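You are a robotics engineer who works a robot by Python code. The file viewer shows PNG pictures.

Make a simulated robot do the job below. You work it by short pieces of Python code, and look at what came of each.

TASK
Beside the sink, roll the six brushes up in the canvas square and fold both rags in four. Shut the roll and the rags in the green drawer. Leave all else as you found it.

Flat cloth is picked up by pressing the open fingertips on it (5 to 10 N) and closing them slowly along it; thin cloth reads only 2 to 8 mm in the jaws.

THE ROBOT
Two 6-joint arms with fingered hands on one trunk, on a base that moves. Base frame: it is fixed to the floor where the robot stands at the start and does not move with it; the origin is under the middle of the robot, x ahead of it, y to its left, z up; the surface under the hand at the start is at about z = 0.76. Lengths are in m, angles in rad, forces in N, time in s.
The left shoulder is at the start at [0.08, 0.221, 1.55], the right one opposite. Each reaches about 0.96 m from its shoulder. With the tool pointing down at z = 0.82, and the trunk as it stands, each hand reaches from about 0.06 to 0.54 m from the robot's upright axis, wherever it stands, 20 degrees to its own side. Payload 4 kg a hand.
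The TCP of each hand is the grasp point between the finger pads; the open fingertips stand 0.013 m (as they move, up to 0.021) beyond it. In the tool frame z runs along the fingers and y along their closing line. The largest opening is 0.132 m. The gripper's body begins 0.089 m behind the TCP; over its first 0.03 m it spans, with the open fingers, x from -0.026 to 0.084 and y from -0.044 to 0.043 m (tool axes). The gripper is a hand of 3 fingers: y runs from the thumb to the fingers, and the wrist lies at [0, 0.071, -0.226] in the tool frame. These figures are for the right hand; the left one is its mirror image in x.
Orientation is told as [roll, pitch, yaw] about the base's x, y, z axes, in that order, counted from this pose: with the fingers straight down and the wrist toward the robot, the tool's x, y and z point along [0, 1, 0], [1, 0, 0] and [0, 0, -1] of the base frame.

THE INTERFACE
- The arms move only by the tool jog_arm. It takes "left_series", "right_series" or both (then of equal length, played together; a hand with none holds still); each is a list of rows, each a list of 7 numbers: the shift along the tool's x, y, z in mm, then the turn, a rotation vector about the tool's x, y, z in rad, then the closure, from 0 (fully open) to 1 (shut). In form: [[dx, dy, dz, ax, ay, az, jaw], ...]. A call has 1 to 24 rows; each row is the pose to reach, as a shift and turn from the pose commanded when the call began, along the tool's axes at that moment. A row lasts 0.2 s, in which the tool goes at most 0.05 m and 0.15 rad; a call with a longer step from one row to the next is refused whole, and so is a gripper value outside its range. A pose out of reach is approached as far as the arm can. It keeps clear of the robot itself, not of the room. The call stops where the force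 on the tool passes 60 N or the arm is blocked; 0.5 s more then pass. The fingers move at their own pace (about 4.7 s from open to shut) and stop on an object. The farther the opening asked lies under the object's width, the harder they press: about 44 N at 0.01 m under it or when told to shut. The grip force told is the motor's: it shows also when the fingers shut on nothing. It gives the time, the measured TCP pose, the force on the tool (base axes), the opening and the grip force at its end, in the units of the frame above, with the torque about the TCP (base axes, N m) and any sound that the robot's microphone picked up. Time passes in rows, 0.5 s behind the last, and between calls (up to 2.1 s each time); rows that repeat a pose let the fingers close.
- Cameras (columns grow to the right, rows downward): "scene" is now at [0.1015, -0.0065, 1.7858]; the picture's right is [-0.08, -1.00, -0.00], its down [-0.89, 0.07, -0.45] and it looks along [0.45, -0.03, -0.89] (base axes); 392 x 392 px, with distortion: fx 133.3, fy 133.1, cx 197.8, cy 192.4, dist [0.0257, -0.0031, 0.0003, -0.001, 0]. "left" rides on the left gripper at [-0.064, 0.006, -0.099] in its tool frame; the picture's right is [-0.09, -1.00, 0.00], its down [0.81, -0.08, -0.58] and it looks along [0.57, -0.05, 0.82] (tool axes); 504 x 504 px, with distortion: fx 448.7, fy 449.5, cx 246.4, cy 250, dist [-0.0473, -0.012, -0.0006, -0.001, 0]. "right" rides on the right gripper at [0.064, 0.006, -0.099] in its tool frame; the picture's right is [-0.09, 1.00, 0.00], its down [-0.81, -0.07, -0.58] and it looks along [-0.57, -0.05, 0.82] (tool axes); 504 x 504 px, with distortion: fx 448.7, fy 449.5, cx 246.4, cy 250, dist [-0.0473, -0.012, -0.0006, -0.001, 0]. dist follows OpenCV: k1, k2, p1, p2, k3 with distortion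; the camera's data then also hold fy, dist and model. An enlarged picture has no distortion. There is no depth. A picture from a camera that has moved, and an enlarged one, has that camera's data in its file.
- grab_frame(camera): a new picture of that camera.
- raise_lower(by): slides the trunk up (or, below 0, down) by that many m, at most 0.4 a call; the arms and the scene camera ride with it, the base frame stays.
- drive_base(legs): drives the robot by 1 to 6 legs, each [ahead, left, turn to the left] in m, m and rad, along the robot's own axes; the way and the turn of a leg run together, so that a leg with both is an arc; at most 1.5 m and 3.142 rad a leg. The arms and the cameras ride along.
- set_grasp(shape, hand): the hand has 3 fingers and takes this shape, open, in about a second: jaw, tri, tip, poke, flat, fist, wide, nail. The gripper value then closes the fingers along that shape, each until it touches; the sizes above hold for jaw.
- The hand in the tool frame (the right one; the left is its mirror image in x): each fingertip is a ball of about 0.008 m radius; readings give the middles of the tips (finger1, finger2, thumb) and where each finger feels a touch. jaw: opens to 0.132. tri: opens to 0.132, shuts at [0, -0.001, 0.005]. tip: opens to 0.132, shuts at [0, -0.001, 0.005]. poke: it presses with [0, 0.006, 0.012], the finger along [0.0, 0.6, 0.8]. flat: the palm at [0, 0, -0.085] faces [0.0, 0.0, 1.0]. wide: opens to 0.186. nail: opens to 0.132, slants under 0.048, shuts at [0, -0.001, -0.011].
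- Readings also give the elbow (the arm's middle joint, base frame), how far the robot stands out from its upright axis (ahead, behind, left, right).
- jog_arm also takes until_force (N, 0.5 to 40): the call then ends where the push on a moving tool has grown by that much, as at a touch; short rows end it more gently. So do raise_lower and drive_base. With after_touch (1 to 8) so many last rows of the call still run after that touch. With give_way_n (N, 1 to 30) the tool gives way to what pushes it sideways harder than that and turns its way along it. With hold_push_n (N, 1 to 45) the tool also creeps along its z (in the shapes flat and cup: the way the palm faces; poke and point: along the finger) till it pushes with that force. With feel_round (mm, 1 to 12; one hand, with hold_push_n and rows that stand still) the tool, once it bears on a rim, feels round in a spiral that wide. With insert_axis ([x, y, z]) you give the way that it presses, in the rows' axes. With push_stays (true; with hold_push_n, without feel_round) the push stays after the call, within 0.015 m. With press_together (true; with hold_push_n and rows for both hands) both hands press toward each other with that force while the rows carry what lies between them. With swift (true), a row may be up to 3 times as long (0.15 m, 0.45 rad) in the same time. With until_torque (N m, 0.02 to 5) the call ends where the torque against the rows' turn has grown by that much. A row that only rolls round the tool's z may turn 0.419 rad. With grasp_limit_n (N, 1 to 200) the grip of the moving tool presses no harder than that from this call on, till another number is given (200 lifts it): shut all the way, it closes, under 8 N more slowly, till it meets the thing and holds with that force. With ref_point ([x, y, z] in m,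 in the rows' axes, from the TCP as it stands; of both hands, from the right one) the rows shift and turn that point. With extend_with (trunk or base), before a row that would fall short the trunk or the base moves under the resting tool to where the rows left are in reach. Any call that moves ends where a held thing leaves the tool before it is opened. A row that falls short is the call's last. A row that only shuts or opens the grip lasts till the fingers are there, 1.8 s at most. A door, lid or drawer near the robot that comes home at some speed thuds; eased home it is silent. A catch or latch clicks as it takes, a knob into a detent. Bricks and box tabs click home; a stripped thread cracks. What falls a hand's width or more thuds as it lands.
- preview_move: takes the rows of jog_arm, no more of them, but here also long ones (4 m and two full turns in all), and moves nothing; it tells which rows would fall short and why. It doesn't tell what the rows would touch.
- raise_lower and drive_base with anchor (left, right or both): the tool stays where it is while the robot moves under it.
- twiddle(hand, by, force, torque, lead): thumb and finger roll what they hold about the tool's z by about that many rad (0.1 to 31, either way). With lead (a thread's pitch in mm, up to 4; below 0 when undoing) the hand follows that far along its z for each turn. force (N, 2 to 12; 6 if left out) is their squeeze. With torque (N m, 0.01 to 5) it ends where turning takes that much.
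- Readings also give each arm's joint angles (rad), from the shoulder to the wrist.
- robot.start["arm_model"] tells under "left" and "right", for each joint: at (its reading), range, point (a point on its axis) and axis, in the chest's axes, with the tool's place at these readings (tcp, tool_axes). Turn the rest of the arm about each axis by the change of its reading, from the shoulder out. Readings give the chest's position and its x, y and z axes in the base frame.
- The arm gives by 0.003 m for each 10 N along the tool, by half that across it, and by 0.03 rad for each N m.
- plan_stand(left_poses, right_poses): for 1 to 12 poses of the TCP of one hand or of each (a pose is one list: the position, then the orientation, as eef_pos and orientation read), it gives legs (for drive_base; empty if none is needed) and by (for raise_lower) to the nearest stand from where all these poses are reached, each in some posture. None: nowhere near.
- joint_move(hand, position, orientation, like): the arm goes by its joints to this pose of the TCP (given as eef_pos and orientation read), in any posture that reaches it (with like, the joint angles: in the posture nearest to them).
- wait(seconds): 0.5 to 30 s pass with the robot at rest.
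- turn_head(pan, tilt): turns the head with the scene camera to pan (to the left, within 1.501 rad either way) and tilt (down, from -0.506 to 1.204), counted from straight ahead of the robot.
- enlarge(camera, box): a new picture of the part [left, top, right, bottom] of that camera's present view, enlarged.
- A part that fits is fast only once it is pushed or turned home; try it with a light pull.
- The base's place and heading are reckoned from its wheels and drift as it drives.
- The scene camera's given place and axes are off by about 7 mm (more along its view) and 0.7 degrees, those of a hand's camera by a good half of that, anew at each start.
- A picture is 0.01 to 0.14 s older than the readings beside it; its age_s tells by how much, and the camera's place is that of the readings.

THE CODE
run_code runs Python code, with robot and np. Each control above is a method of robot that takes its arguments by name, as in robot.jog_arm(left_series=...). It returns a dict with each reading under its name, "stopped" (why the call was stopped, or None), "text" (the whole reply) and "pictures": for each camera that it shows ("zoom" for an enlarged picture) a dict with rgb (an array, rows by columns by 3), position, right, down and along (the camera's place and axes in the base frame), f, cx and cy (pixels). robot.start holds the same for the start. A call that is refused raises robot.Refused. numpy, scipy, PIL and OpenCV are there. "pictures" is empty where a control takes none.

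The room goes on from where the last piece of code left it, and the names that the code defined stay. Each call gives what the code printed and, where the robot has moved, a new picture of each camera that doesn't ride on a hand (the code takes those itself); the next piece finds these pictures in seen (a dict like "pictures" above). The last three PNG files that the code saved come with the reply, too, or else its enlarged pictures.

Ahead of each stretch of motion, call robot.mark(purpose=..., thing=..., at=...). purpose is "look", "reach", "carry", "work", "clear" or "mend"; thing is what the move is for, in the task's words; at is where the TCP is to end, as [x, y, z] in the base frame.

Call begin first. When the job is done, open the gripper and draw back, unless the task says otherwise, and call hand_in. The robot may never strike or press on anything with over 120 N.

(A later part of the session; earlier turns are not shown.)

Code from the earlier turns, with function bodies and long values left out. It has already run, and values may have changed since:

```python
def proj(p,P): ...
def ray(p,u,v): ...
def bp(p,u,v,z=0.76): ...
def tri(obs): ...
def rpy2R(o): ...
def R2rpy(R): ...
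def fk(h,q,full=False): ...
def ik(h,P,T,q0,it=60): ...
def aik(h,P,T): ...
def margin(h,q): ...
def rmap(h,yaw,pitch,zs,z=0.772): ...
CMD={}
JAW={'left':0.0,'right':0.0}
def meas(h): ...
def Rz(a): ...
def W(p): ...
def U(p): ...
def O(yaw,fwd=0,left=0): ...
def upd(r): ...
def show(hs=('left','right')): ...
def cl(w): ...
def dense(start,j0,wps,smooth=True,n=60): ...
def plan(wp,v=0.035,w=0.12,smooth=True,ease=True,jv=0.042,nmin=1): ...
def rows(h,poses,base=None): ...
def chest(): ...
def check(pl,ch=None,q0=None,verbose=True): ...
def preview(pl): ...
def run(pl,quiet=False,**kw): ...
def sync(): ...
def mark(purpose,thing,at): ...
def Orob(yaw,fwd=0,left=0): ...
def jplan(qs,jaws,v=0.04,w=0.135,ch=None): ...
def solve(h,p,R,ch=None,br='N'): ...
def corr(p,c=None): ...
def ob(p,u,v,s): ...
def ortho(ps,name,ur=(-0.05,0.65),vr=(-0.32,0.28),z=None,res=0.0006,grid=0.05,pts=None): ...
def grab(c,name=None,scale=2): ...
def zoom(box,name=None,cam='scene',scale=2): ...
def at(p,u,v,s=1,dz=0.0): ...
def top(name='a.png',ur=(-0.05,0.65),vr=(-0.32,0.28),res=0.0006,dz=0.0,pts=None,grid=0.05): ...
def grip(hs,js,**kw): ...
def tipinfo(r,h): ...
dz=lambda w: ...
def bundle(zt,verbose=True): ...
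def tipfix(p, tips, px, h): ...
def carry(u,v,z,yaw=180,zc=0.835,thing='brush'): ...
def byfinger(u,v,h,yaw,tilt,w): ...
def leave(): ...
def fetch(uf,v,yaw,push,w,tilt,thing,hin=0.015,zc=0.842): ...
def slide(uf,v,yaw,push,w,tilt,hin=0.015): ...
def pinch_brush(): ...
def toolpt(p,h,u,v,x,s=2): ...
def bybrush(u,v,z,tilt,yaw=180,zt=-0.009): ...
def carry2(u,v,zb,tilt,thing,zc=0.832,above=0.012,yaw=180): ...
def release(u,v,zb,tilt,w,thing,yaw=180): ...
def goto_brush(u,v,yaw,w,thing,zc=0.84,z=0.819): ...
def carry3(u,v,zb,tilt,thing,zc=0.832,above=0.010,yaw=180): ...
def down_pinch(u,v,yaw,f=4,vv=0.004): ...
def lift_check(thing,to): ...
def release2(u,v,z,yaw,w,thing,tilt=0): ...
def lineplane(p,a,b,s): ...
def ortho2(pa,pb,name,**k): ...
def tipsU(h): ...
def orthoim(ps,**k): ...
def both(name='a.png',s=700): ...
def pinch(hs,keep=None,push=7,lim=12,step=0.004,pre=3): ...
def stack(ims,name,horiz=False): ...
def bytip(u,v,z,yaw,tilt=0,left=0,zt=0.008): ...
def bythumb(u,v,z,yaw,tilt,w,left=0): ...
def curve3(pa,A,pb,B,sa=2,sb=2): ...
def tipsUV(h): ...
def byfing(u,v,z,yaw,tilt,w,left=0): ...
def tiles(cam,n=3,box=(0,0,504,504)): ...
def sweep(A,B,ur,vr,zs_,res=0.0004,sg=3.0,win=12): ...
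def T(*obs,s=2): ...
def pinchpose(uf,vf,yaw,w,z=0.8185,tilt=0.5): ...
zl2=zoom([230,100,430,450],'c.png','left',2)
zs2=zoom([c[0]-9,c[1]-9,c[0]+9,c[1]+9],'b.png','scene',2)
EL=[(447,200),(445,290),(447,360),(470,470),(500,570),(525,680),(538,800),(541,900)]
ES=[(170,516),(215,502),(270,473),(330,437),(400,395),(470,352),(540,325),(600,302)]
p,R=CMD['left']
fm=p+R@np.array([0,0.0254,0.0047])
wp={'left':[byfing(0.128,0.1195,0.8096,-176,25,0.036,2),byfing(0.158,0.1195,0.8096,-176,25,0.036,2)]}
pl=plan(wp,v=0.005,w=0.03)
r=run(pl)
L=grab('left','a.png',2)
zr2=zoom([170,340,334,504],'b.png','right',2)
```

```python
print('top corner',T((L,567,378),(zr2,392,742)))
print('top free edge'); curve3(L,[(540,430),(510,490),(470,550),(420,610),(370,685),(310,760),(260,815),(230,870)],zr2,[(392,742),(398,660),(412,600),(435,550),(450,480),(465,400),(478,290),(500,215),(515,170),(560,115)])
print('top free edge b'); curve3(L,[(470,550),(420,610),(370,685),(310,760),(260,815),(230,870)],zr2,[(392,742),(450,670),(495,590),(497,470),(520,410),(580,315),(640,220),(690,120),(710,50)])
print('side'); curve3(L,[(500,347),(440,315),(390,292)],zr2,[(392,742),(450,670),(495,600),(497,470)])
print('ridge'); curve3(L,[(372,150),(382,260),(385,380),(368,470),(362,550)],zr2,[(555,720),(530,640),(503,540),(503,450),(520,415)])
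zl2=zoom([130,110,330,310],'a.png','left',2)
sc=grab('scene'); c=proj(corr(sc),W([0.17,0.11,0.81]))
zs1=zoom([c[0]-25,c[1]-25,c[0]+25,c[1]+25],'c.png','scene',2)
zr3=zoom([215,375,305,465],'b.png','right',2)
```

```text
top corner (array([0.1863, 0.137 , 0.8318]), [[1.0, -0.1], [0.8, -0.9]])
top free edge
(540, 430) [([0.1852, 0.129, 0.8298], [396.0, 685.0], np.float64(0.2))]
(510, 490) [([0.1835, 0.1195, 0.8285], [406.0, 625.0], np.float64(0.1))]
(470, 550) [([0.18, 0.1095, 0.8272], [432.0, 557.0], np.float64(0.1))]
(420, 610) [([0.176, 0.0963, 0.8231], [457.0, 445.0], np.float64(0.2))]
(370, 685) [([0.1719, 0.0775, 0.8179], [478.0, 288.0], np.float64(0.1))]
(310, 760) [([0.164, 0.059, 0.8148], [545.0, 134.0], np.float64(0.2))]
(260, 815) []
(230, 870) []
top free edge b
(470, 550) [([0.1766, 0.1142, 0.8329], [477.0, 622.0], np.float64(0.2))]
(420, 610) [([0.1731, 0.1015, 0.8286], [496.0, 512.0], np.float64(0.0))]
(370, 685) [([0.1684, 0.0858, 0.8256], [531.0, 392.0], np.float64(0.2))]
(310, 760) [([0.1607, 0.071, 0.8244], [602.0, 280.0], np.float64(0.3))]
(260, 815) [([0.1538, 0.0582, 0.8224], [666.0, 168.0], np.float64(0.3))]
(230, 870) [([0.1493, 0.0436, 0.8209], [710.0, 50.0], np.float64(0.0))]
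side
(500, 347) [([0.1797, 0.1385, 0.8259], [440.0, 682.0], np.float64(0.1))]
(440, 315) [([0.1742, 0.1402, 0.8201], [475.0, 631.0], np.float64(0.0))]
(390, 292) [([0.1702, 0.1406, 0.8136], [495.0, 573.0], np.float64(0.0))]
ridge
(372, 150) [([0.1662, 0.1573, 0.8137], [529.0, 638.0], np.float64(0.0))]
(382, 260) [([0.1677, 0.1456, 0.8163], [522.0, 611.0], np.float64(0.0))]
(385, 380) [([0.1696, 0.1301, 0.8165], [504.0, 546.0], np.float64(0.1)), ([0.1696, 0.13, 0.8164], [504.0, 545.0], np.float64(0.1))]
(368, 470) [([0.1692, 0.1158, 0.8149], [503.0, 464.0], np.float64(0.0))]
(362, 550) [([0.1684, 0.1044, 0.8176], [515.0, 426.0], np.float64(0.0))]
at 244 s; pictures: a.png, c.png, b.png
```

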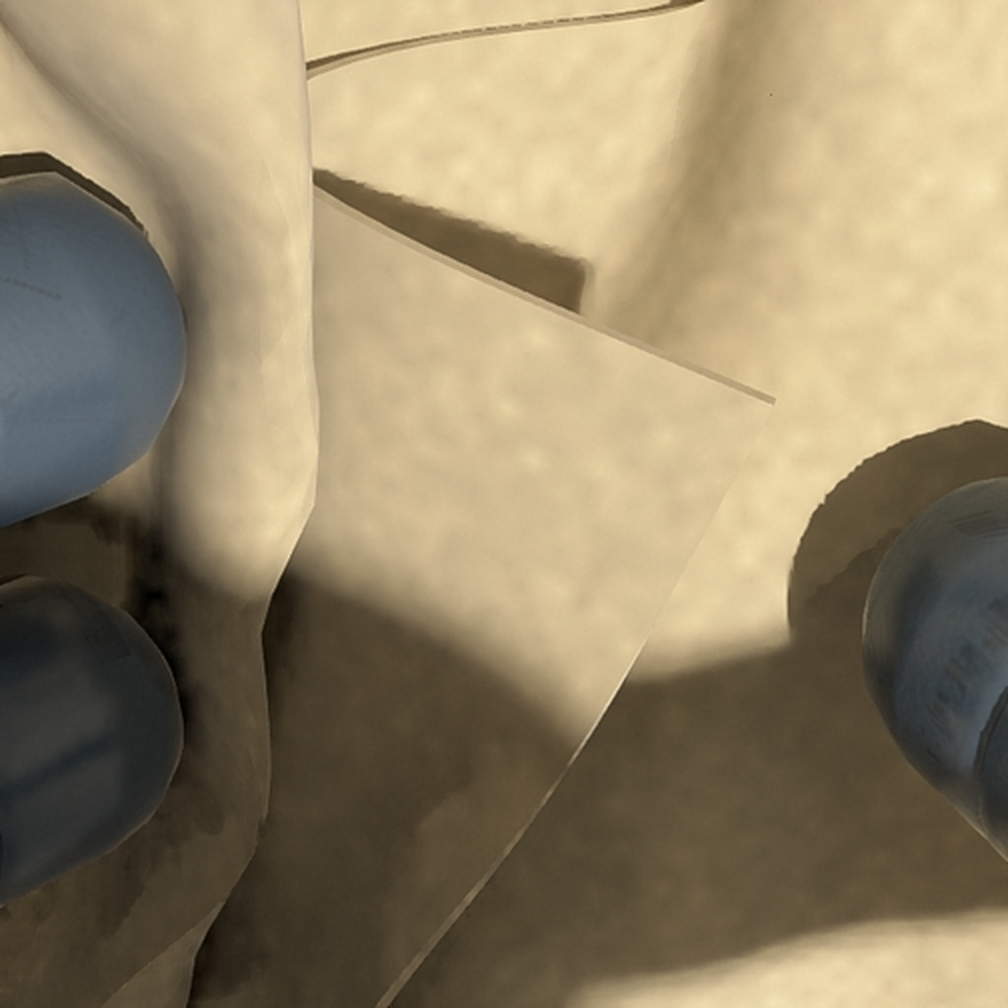

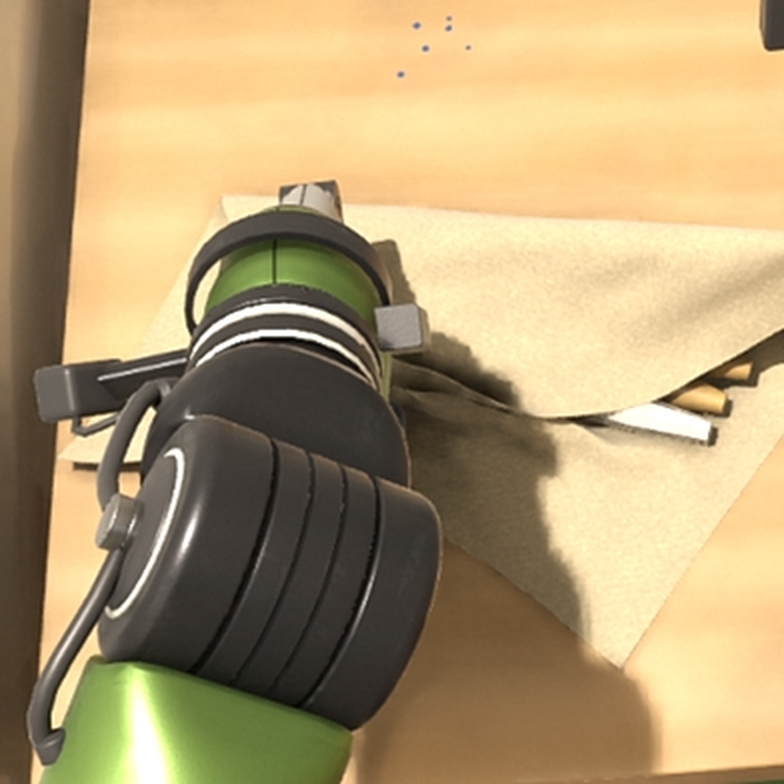

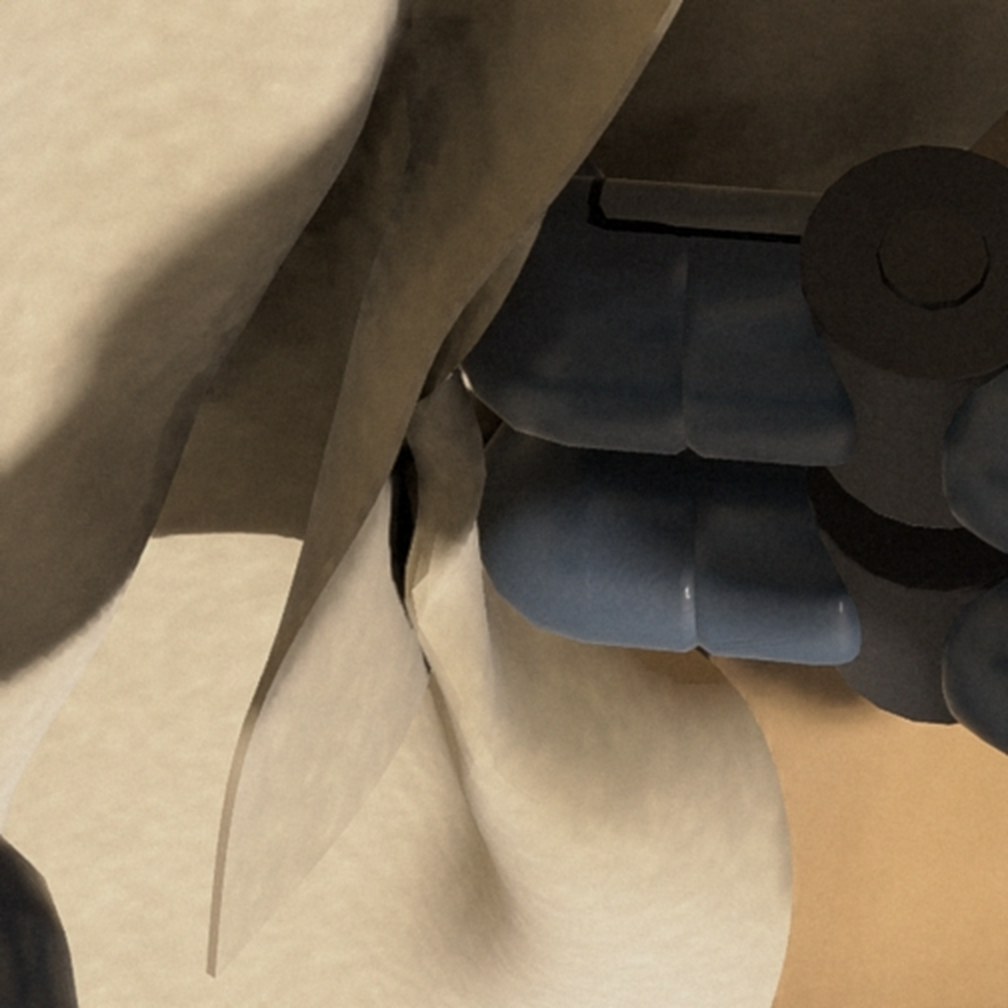

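```python
wp={'left':[bythumb(0.201,0.121,0.8295,-176,15,0.034,0),bythumb(0.189,0.120,0.8275,-176,11,0.021,0),bythumb(0.178,0.119,0.8265,-176,11,0.008,0),bythumb(0.172,0.119,0.826,-176,11,0.0,0)]}
pl=plan(wp,v=0.006,w=0.06,jv=0.03,ease=False); pl['left']+=[pl['left'][-1]]*2; check(pl)
for p,R,j in pl['left']:
    w=0.132*(1-j)/2
    print(np.round(U(p+R@np.array([0,-w-0.0088,0.004])),4), np.round(U(p+R@np.array([0,w+0.008,0.005])),4),round(2*w,3))
r=run(pl,grasp_limit_n=12); tipinfo(r,'left')
L=grab('left','a.png',2); R_=grab('right')
zr2=zoom([190,360,310,480],'b.png','right',2)
```

```text
left 14 rows; maxerr 0.0002 bad [] maxdq 0.07 minmargin 0.30 qend [-0.36 -0.18  0.    2.13 -0.36 -1.13 -2.69] elbow zmin 0.94
[0.2041 0.1221 0.8318] [0.1562 0.1187 0.8115] 0.035
[0.2027 0.1215 0.8307] [0.1543 0.118  0.8134] 0.035
[0.2011 0.121  0.8296] [0.1525 0.1175 0.8153] 0.034
[0.1978 0.1207 0.8289] [0.1523 0.1174 0.8166] 0.03
[0.1943 0.1204 0.8284] [0.1522 0.1173 0.8178] 0.027
[0.1907 0.1201 0.8278] [0.1521 0.1174 0.8189] 0.023
[0.1873 0.1198 0.8274] [0.1524 0.1173 0.8196] 0.019
[0.184  0.1194 0.8271] [0.1528 0.1172 0.82  ] 0.015
[0.1808 0.1191 0.8268] [0.1533 0.1171 0.8204] 0.011
[0.1777 0.119  0.8265] [0.154  0.1173 0.8208] 0.008
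[0.1748 0.119  0.8262] [0.1548 0.1176 0.8213] 0.004
[0.172 0.119 0.826] [0.1557 0.1178 0.8218] 0.0
[0.172 0.119 0.826] [0.1557 0.1178 0.8218] 0.0
[0.172 0.119 0.826] [0.1557 0.1178 0.8218] 0.0
left joints allow a turn about the tool's z of: [0.175, -1.396]
left uvz [0.1627 0.1184 0.8275] rpy [   0.9   11.  -176. ] F [-0.2, 0.5, -0.1] w 0.0045 g 12.0 q [-0.358, -0.188, 0.0, 2.14, -0.358, -1.129, -2.693]
t 247.4 stopped None chest [0.0197, -0.1378, 1.3198]
left tips z-ZT [0.023, 0.0236, 0.0275] tool [[-0.0116, 0.0059, 0.0033], [0.0121, 0.0043, 0.0033], [0.0001, -0.005, 0.001]] touch None meanF [-0.23, 0.15, 0.04]
at 247 s; pictures: scene, a.png, b.png
```

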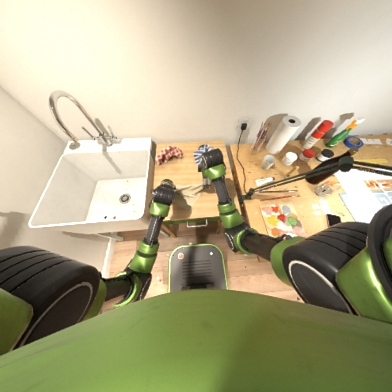

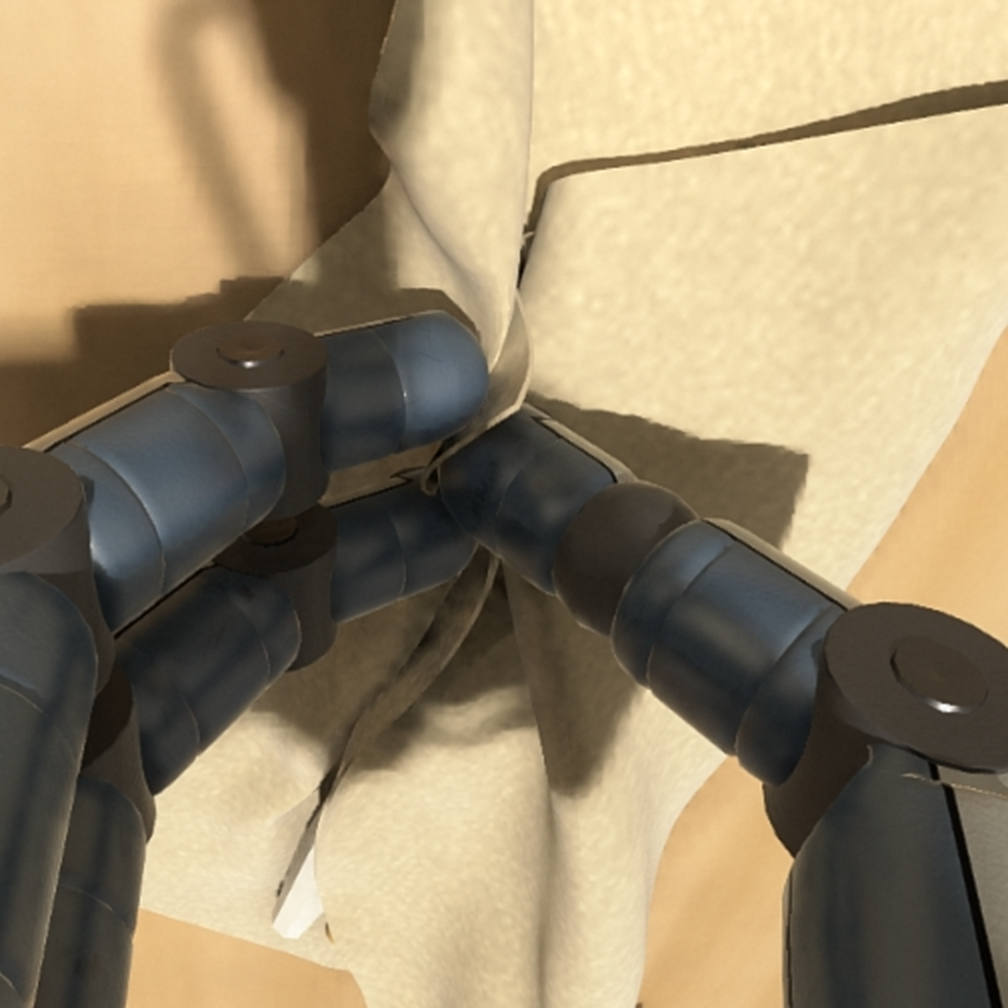

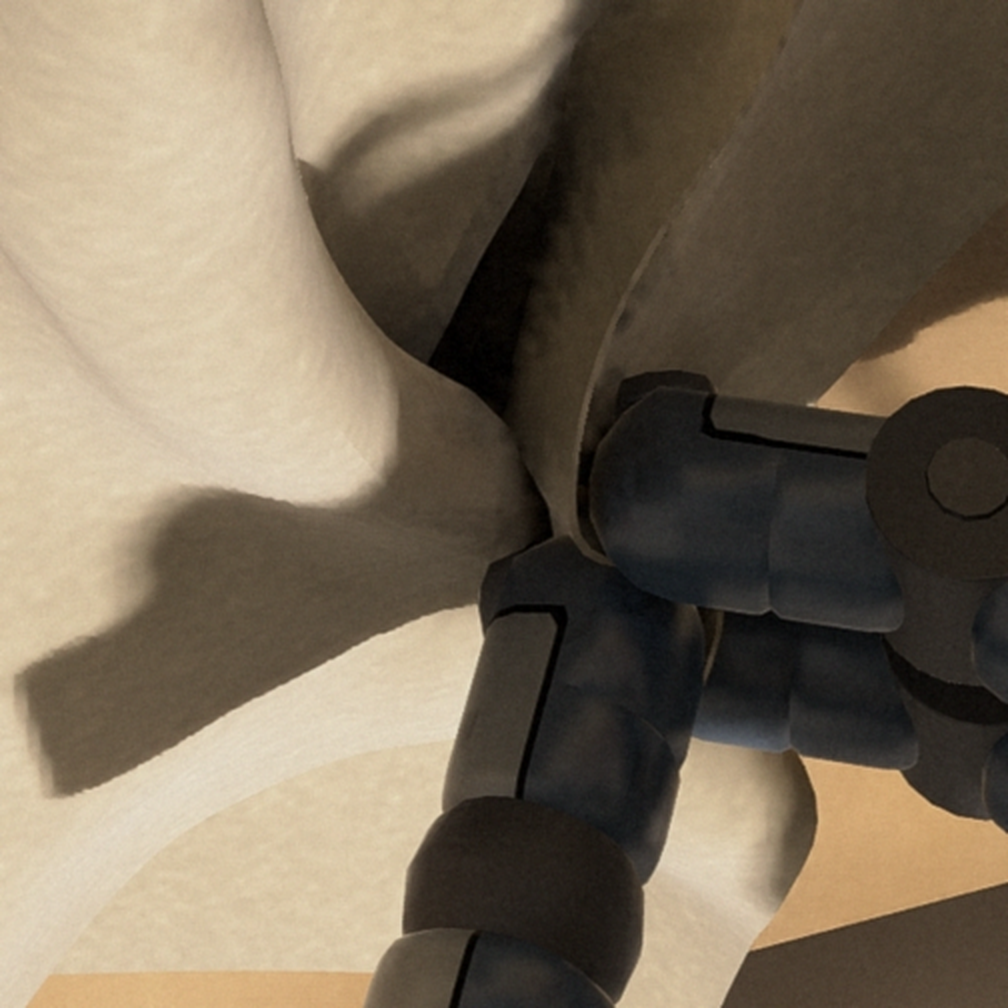

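```python
wp={'left':[bytip(0.172,0.122,0.855,-176,9)+(1.0,),bytip(0.215,0.135,0.895,-176,5)+(1.0,)],
    'right':[bytip(0.188,-0.078,0.868,184,-12,2)+(1.0,),bytip(0.215,-0.076,0.868,184,-8,0)+(1.0,)]}
pl=plan(wp,v=0.018,w=0.06); check(pl)
mark('mend','canvas square',pl['left'][-1][0])
r=run(pl); tipinfo(r,'left')
L,R_=both('b.png')
sc=grab('scene'); c=proj(corr(sc),W([0.19,0.06,0.81]))
zs1=zoom([c[0]-30,c[1]-30,c[0]+30,c[1]+30],'c.png','scene',2)
```

```text
left 7 rows; maxerr 0.0002 bad [] maxdq 0.06 minmargin 0.12 qend [-0.24  0.09  0.    2.12 -0.22 -1.45 -2.88] elbow zmin 0.94
right 7 rows; maxerr 0.0001 bad [] maxdq 0.02 minmargin 0.09 qend [-0.33  0.23  0.    1.88 -0.13 -1.57 -2.92] elbow zmin 0.96
min wrist dist 0.218
left joints allow a turn about the tool's z of: [0.0, -1.222] | right joints allow a turn about the tool's z of: [1.047, 0.0]
left uvz [0.2145 0.1352 0.903 ] rpy [ 1.00e-01  4.90e+00 -1.76e+02] F [0.1, -0.3, -0.1] w 0.0045 g 11.5 q [-0.246, 0.08, 0.0, 2.131, -0.225, -1.454, -2.883]
right uvz [ 0.2164 -0.0766  0.8744] rpy [  -0.6   -8.2 -176.2] F [-0.6, 0.1, -1.3] w 0.0038 g 11.7 q [-0.335, 0.227, 0.0, 1.892, -0.129, -1.576, -2.911]
t 249.3 stopped None chest [0.0204, -0.1377, 1.3198]
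left tips z-ZT [0.0992, 0.0994, 0.1024] tool [[-0.0116, 0.0059, 0.0033], [0.0121, 0.0043, 0.0033], [0.0001, -0.005, 0.001]] touch None meanF None
at 250 s; pictures: scene, b.png, c.png
```

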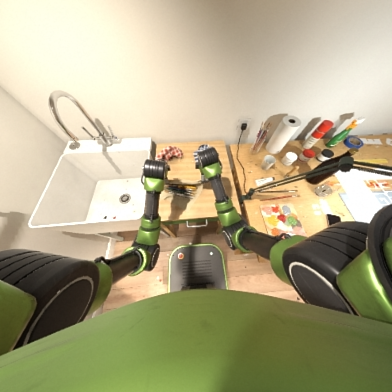

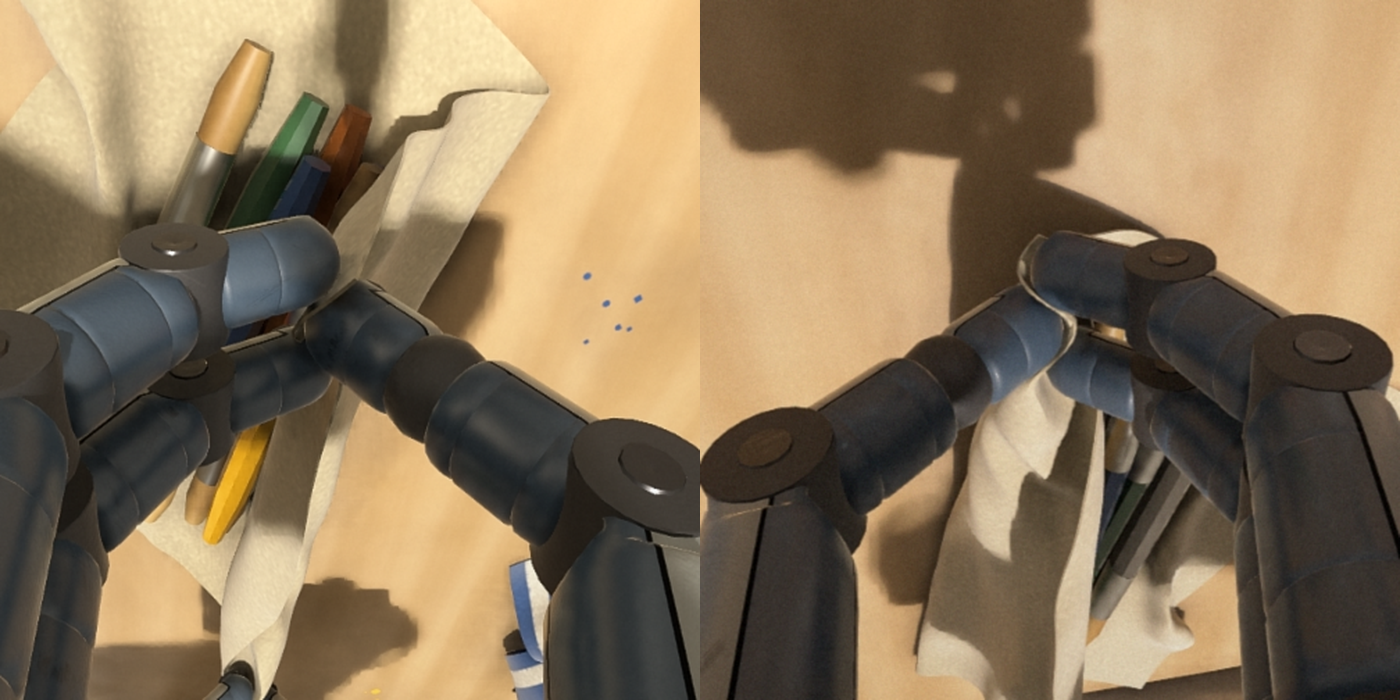

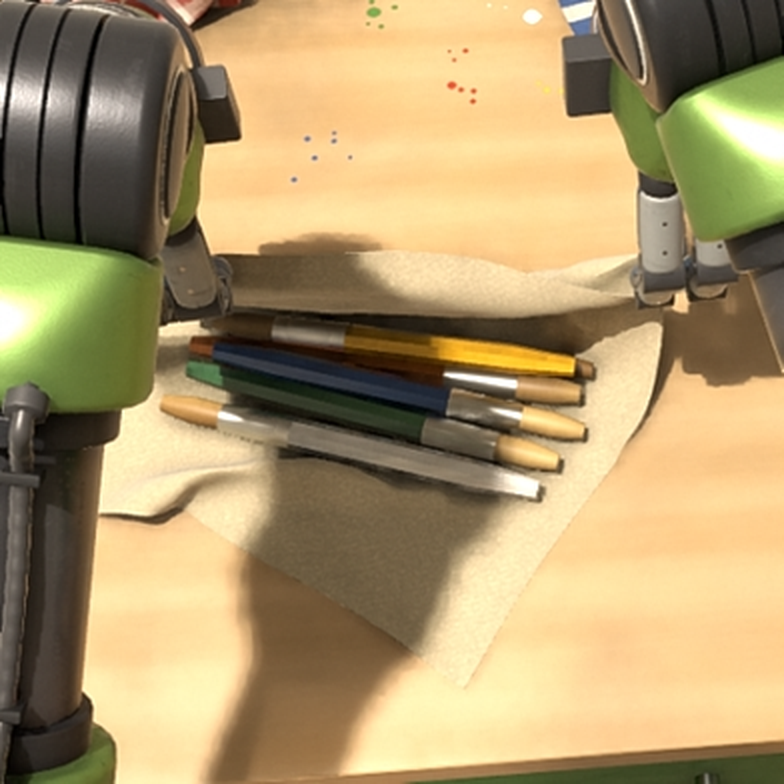

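```python
wp={'left':[bytip(0.29,0.160,0.888,-176,0)+(1.0,),bytip(0.345,0.172,0.845,-176,-8)+(1.0,),bytip(0.368,0.175,0.824,-176,-12)+(1.0,)],
    'right':[bytip(0.275,-0.062,0.855,183,-8,0)+(1.0,),bytip(0.318,-0.048,0.830,182,-10,0)+(1.0,),bytip(0.345,-0.042,0.820,182,-12,0)+(1.0,)]}
pl=plan(wp,v=0.02,w=0.06); check(pl); preview(pl)
mark('mend','canvas square',pl['left'][-1][0])
r=run(pl)
L,R_=both('b.png')
zs=top('a.png',ur=(0.0,0.45),vr=(-0.14,0.26),res=0.00045)
```

```text
left 11 rows; maxerr 0.0000 bad [] maxdq 0.13 minmargin 0.01 qend [-0.08  0.59  0.    1.2  -0.09 -1.31 -2.99] elbow zmin 0.95
right 11 rows; maxerr 0.0001 bad [] maxdq 0.11 minmargin 0.09 qend [-0.31  0.6   0.    1.17 -0.12 -1.3  -2.86] elbow zmin 0.97
min wrist dist 0.216
every row is in reach
left fingertips at the last pose, as now bent (base frame): [[0.664, 0.131, 0.83], [0.669, 0.108, 0.83], [0.677, 0.121, 0.83]]
right fingertips at the last pose, as now bent (base frame): [[0.672, -0.111, 0.824], [0.668, -0.088, 0.824], [0.682, -0.097, 0.824]]
left joints allow a turn about the tool's z of: [0.0, -1.571] | right joints allow a turn about the tool's z of: [1.396, 0.0]
left uvz [0.369  0.1748 0.8317] rpy [  -0.7  -12.  -176.1] F [-1.5, -0.9, 0.2] w 0.0045 g 12.1 q [-0.08, 0.574, 0.0, 1.236, -0.084, -1.325, -2.993]
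right uvz [ 0.3468 -0.0429  0.8268] rpy [  -0.7  -12.2 -177.9] F [-0.9, 0.4, -1.4] w 0.0038 g 11.9 q [-0.311, 0.588, 0.0, 1.196, -0.12, -1.311, -2.864]
t 252.4 stopped None chest [0.0216, -0.1373, 1.3198]
at 252 s; pictures: scene, b.png, a.png
```

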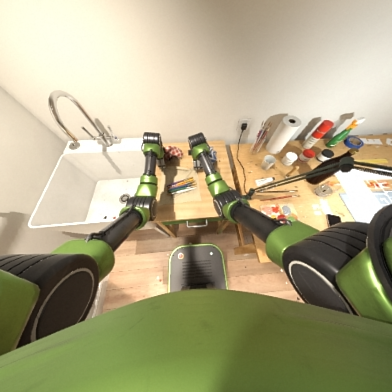

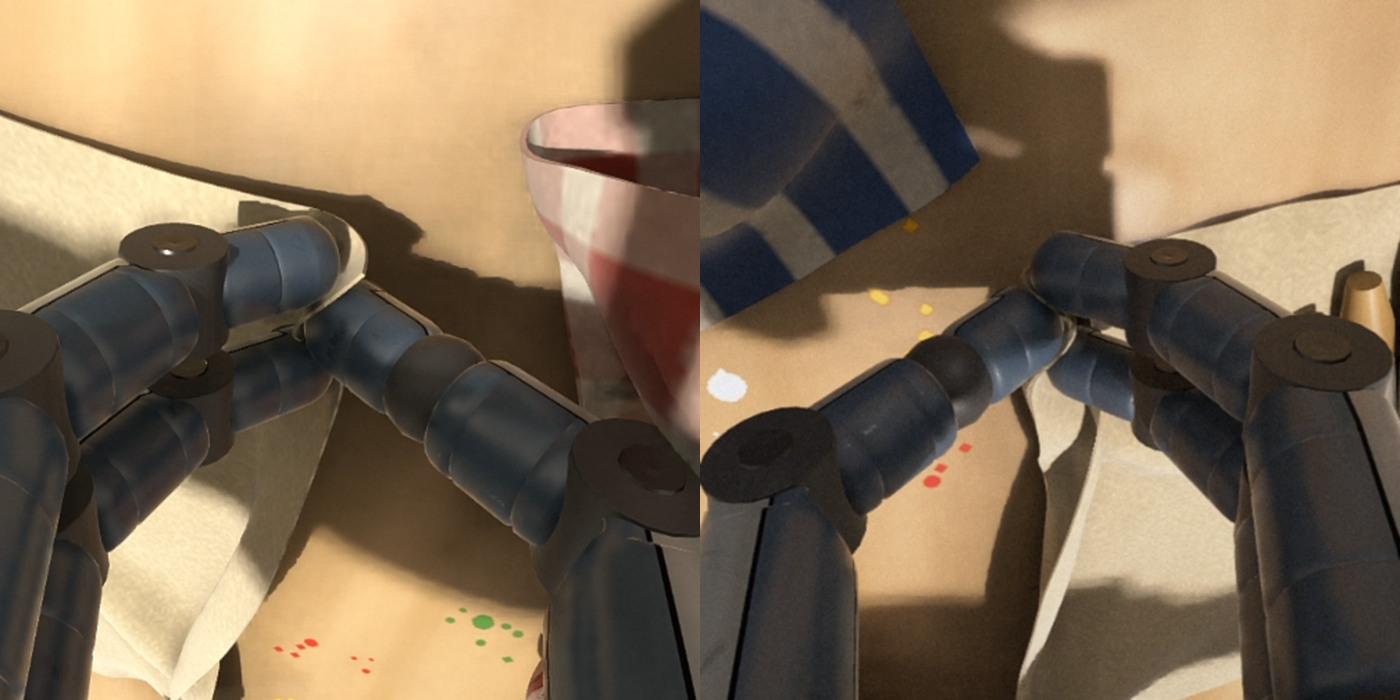

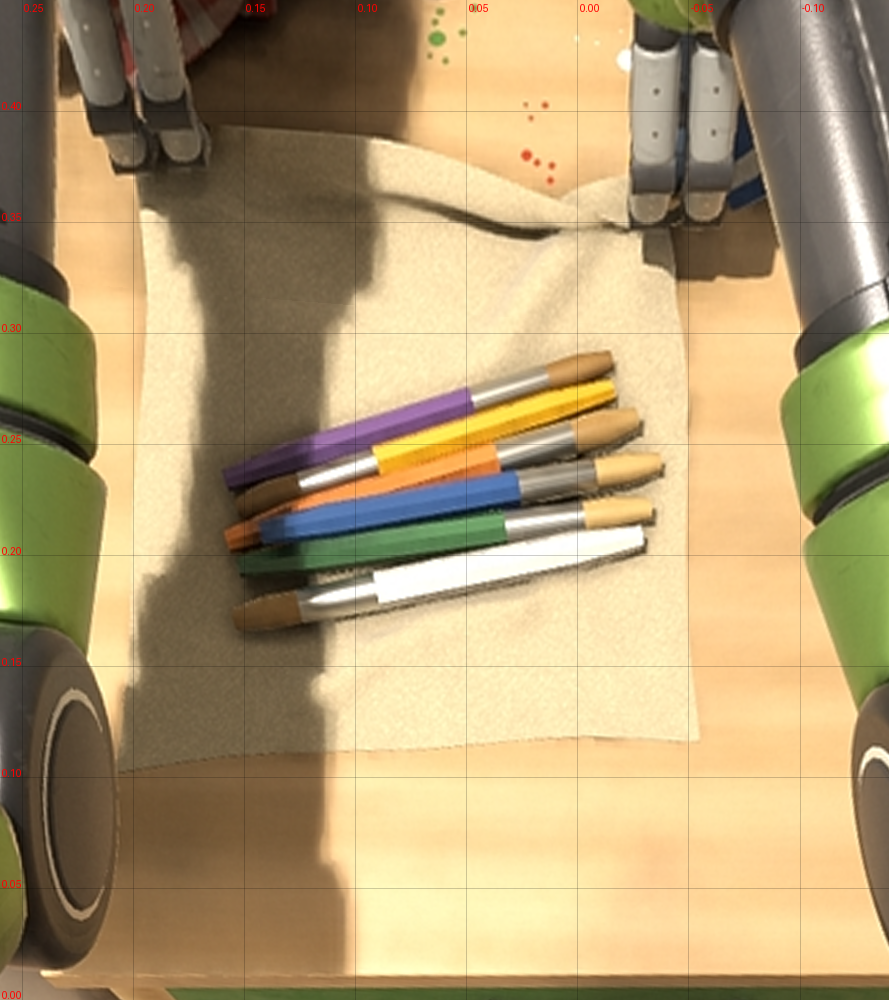

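```python
def thumbpos(h):
    p,R=CMD[h]; return U(p+R@np.array([0,-(0.132*(1-JAW[h])/2+0.0088),0.004]))
def fingpos(h):
    p,R=CMD[h]; return U(p+R@np.array([0,(0.132*(1-JAW[h])/2+0.008),0.005]))
tl,tr=thumbpos('left'),thumbpos('right'); print(tl,tr)
wp={'left':[bythumb(tl[0]+0.002,tl[1],tl[2],-176,-12,0.016),bythumb(tl[0]+0.003,tl[1],tl[2]+0.004,-176,-8,0.032),bythumb(tl[0]-0.002,tl[1],tl[2]+0.035,-176,-2,0.04)],
    'right':[bythumb(tr[0]+0.002,tr[1],tr[2],182,-12,0.016),bythumb(tr[0]+0.003,tr[1],tr[2]+0.004,182,-8,0.032),bythumb(tr[0]-0.002,tr[1]+0.004,tr[2]+0.039,182,-2,0.04)]}
pl=plan(wp,v=0.014,w=0.06,jv=0.04); check(pl)
mark('clear','canvas square',pl['left'][-1][0])
r=run(pl)
L,R_=both('b.png')
zs=top('a.png',ur=(0.0,0.45),vr=(-0.14,0.26),res=0.00045)
```

```text
[0.37741838 0.17561386 0.82608742] [ 0.3544341  -0.04169288  0.82208408]
left 10 rows; maxerr 0.0001 bad [] maxdq 0.08 minmargin 0.01 qend [-0.1   0.42  0.    1.56 -0.11 -1.32 -2.98] elbow zmin 0.99
right 10 rows; maxerr 0.0001 bad [] maxdq 0.08 minmargin 0.14 qend [-0.35  0.44  0.    1.52 -0.19 -1.33 -2.84] elbow zmin 1.00
min wrist dist 0.211
left joints allow a turn about the tool's z of: [0.0, -1.571] | right joints allow a turn about the tool's z of: [1.571, 0.0]
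left uvz [0.347  0.1735 0.8656] rpy [  -0.4   -1.9 -176.1] F [-0.8, 0.3, -0.5] w 0.04 g 0.1 q [-0.098, 0.415, 0.0, 1.571, -0.113, -1.326, -2.985]
right uvz [ 0.3247 -0.0393  0.8644] rpy [-1.00e-01 -2.20e+00 -1.78e+02] F [-0.5, 0.9, -1.0] w 0.04 g 0.0 q [-0.354, 0.442, 0.0, 1.527, -0.195, -1.333, -2.843]
t 254.9 stopped None chest [0.0212, -0.1373, 1.3198]
at 255 s; pictures: scene, b.png, a.png
```

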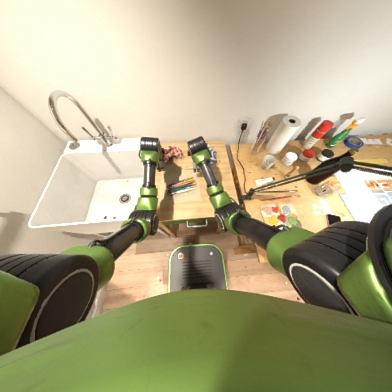

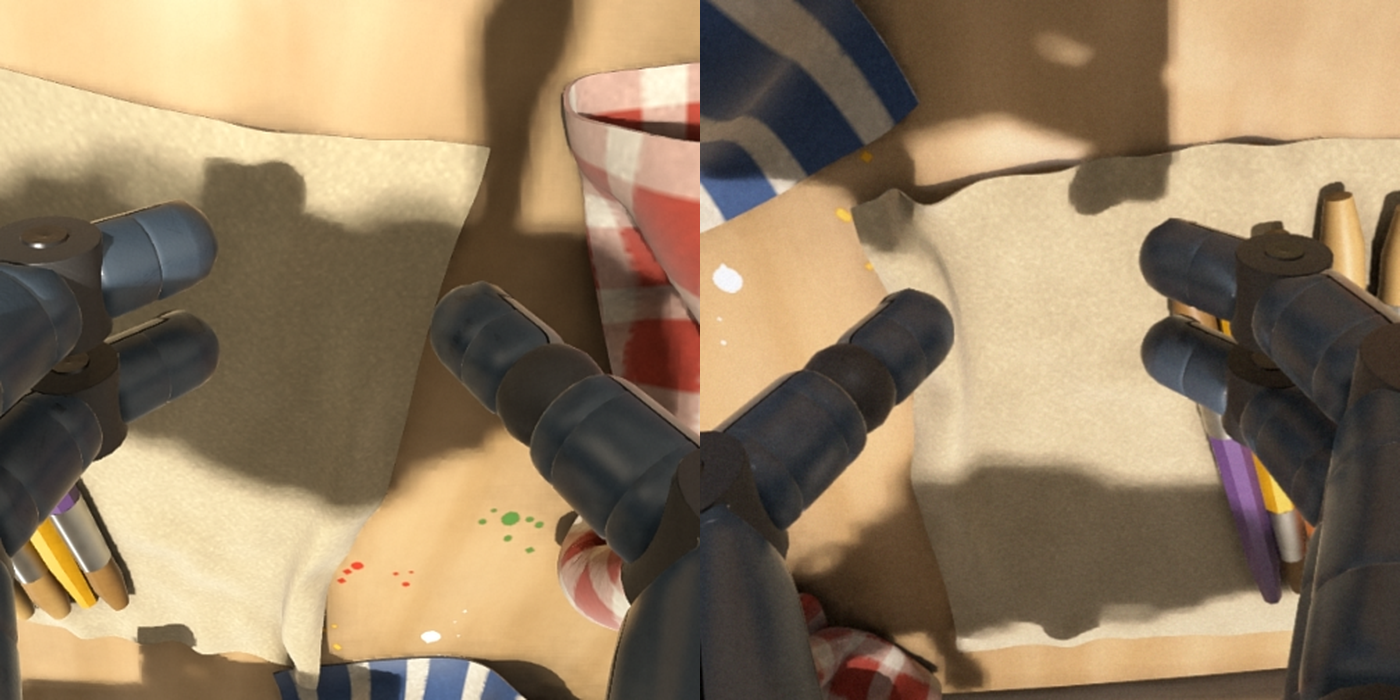

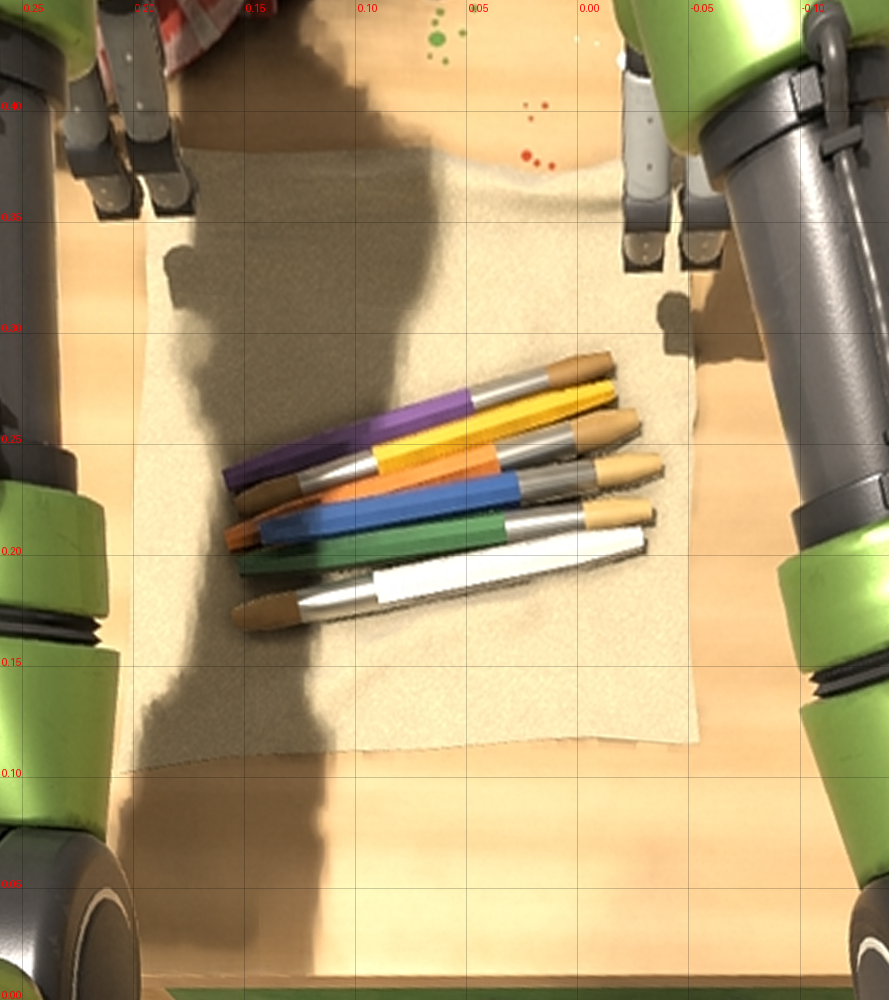

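```python
def seq(wps,**kw):
    """plan from given start state without moving"""
    return plan(wps,**kw)
wp={'left':[byfing(0.20,0.170,0.855,-176,12,0.055),byfing(0.130,0.168,0.822,-176,20,0.06),byfing(0.014,0.168,0.8095,-176,22,0.06),byfing(-0.03,0.168,0.812,-176,36,0.06),byfing(-0.03,0.168,0.785,-176,36,0.06),byfing(-0.003,0.168,0.785,-176,36,0.06),byfing(0.005,0.168,0.815,-176,25,0.02)],
    'right':[byfing(0.20,-0.02,0.855,180,12,0.055),byfing(0.139,-0.015,0.822,180,20,0.06),byfing(0.014,-0.015,0.8095,180,22,0.06),byfing(-0.03,-0.015,0.812,180,36,0.06),byfing(-0.03,-0.015,0.785,180,36,0.06),byfing(-0.003,-0.015,0.785,180,36,0.06),byfing(0.005,-0.015,0.815,180,25,0.02)]}
pl=plan(wp,v=0.03,w=0.1); res=check(pl); preview(pl)
for h in res: print(h,[np.round(o[0],2).tolist() for o in res[h][::4]],[np.round(U(o[3]),2).tolist() for o in res[h][::4]])
```

```text
left 23 rows; maxerr 0.0002 bad [] maxdq 0.38 minmargin 0.02 qend [-0.55 -0.78  0.    2.39 -0.85 -0.76 -2.13] elbow zmin 0.94
right 23 rows; maxerr 0.0001 bad [] maxdq 0.18 minmargin 0.18 qend [-1.15 -0.41  0.    2.21 -1.03 -1.3  -1.97] elbow zmin 0.94
min wrist dist 0.179
every row is in reach
left fingertips at the last pose, as now bent (base frame): [[0.3, 0.079, 0.81], [0.305, 0.055, 0.811], [0.353, 0.077, 0.835]]
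right fingertips at the last pose, as now bent (base frame): [[0.327, -0.127, 0.81], [0.324, -0.103, 0.81], [0.376, -0.108, 0.835]]
left [[-0.1, 0.37, 0.0, 1.64, -0.12, -1.32, -2.98], [-0.16, -0.09, 0.0, 2.13, -0.2, -1.11, -2.9], [-0.28, -0.5, 0.0, 2.31, -0.41, -0.82, -2.65], [-0.84, -0.88, 0.0, 2.37, -1.26, -0.9, -1.67], [-0.64, -0.81, 0.0, 2.28, -1.24, -0.71, -1.73], [-0.57, -0.79, 0.0, 2.36, -0.95, -0.72, -2.03]] [[-0.06, 0.2, 0.98], [-0.23, 0.22, 0.94], [-0.37, 0.26, 0.97], [-0.41, 0.42, 1.05], [-0.43, 0.37, 1.03], [-0.43, 0.35, 1.03]]
right [[-0.37, 0.4, 0.0, 1.58, -0.22, -1.32, -2.82], [-0.56, 0.06, 0.0, 1.97, -0.48, -1.2, -2.61], [-0.82, -0.24, 0.0, 2.13, -0.78, -1.14, -2.27], [-1.33, -0.46, 0.0, 2.2, -1.24, -1.39, -1.81], [-1.23, -0.44, 0.0, 2.11, -1.23, -1.27, -1.78], [-1.17, -0.42, 0.0, 2.18, -1.08, -1.28, -1.92]] [[-0.06, -0.16, 0.99], [-0.18, -0.19, 0.95], [-0.27, -0.26, 0.95], [-0.27, -0.35, 0.97], [-0.28, -0.34, 0.96], [-0.28, -0.33, 0.96]]
at 255 s; pictures: scene
```

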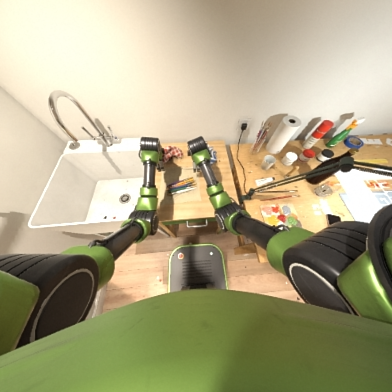

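```python
wp={'left':[byfing(0.19,0.169,0.852,-176,12,0.052),byfing(0.135,0.167,0.828,-176,19,0.055),byfing(0.131,0.167,0.8115,-176,20,0.055)],
    'right':[byfing(0.19,-0.02,0.855,180,12,0.052),byfing(0.144,-0.015,0.828,180,19,0.055),byfing(0.140,-0.015,0.8115,180,20,0.055)]}
pl=plan(wp,v=0.025,w=0.08); check(pl)
mark('reach','canvas square',pl['left'][-1][0])
r=run(pl)
L,R_=both('b.png')
```

```text
left 10 rows; maxerr 0.0000 bad [] maxdq 0.12 minmargin 0.02 qend [-0.22 -0.32  0.    2.19 -0.31 -0.86 -2.77] elbow zmin 0.94
right 10 rows; maxerr 0.0000 bad [] maxdq 0.09 minmargin 0.17 qend [-0.67 -0.11  0.    2.01 -0.66 -1.06 -2.41] elbow zmin 0.94
min wrist dist 0.180
left joints allow a turn about the tool's z of: [0.0, -1.745] | right joints allow a turn about the tool's z of: [1.396, -0.349]
left uvz [0.1621 0.1697 0.8284] rpy [   1.5   19.8 -175.8] F [-0.2, -0.2, 0.5] w 0.0544 g 0.1 q [-0.213, -0.323, 0.0, 2.194, -0.305, -0.866, -2.773]
right uvz [ 0.172  -0.0151  0.8271] rpy [  0.   19.8 180. ] F [-0.7, 1.6, 0.7] w 0.055 g 0.0 q [-0.675, -0.11, 0.0, 2.005, -0.66, -1.066, -2.403]
t 257.4 stopped None chest [0.0191, -0.1377, 1.3198]
at 257 s; pictures: scene, b.png
```

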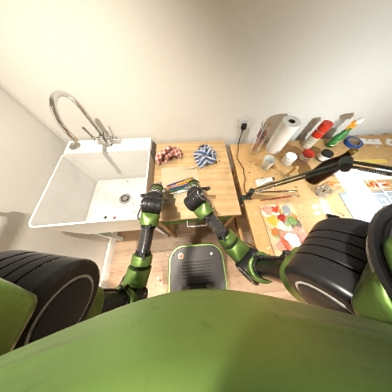

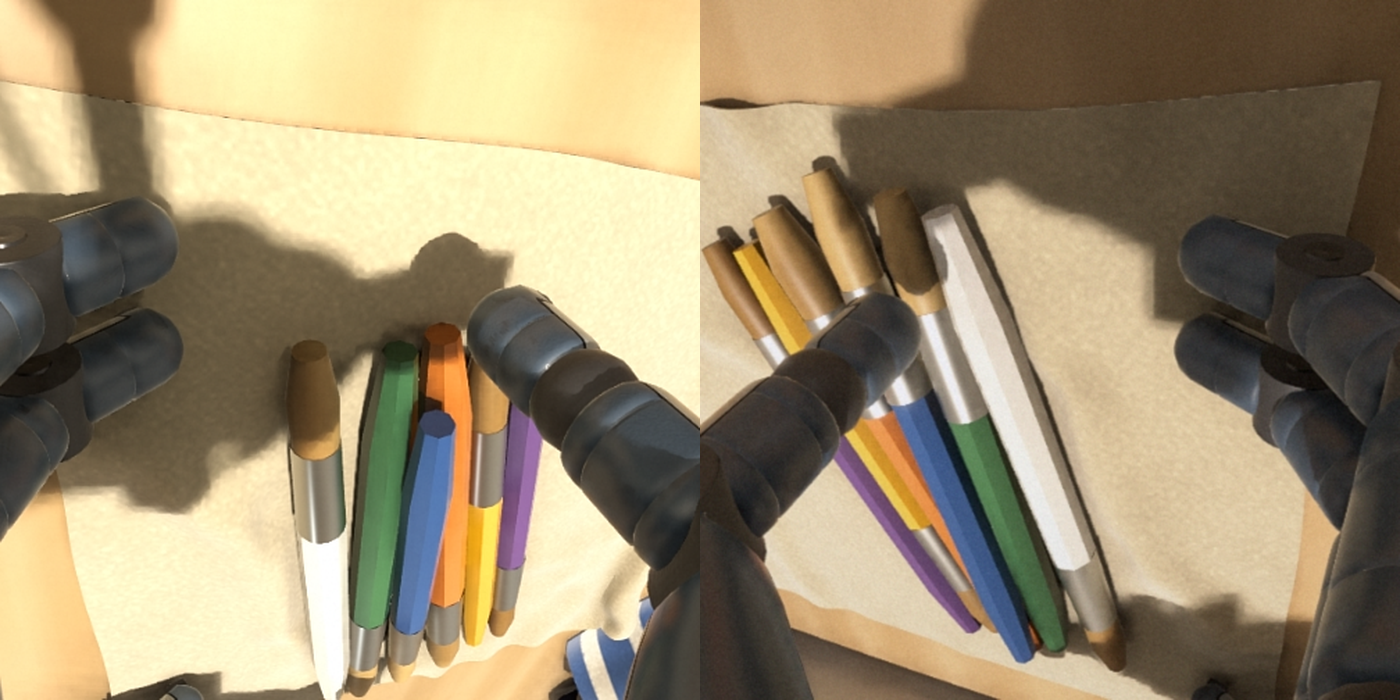

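```python
print([np.round(at(R_,x,y,700/504,0.001)[:2],3).tolist() for x,y in [(680,80),(650,230),(603,510),(580,680)]],[np.round(at(L,x,y,700/504,0.001)[:2],3).tolist() for x,y in [(55,490),(100,680)]])
wp={'left':[byfing(0.017,0.167,0.8110,-176,20,0.055)],'right':[byfing(0.017,-0.015,0.8110,180,20,0.055)]}
pl=plan(wp,v=0.012)
pl={h:[(CMD[h][0],CMD[h][1],JAW[h])]*2+pl[h] for h in pl}; check(pl)
mark('work','canvas square',pl['left'][-1][0])
r=run(pl,hold_push_n=4); tipinfo(r,'left'); tipinfo(r,'right')
L,R_=both('b.png')
zs=top('a.png',ur=(-0.06,0.39),vr=(-0.14,0.26),res=0.00045)
```

```text
[[0.115, -0.057], [0.115, -0.029], [0.113, 0.054], [0.107, 0.146]] [[0.11, 0.105], [0.115, 0.007]]
left 14 rows; maxerr 0.0002 bad [] maxdq 0.04 minmargin 0.19 qend [-0.38 -0.64  0.    2.38 -0.53 -0.81 -2.5 ] elbow zmin 0.95
right 14 rows; maxerr 0.0001 bad [] maxdq 0.04 minmargin 0.36 qend [-0.98 -0.34  0.    2.2  -0.86 -1.24 -2.15] elbow zmin 0.94
min wrist dist 0.180
left joints allow a turn about the tool's z of: [0.175, -1.571] | right joints allow a turn about the tool's z of: [1.222, -0.524]
left uvz [0.0537 0.1673 0.8259] rpy [   1.6   19.7 -175.9] F [5.7, 1.2, 22.1] w 0.0554 g 0.1 q [-0.37, -0.63, 0.0, 2.368, -0.511, -0.806, -2.517]
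right uvz [ 0.0538 -0.014   0.8255] rpy [ -0.5  19.7 179.8] F [6.1, 2.1, 24.9] w 0.0544 g 0.1 q [-0.963, -0.332, 0.0, 2.19, -0.843, -1.23, -2.154]
t 260.8 stopped None chest [0.0166, -0.1386, 1.32]
left tips z-ZT [0.0088, 0.0096, 0.0342] tool [[-0.0123, 0.0351, 0.0052], [0.0119, 0.0354, 0.005], [0.0007, -0.0353, 0.0039]] touch [[-0.0153, 0.0343, 0.015], None, None] meanF None
right tips z-ZT [0.0093, 0.0085, 0.0336] tool [[0.0124, 0.0339, 0.0049], [-0.0122, 0.0363, 0.0052], [0.0002, -0.0354, 0.0041]] touch None meanF None
at 261 s; pictures: scene, b.png, a.png
```

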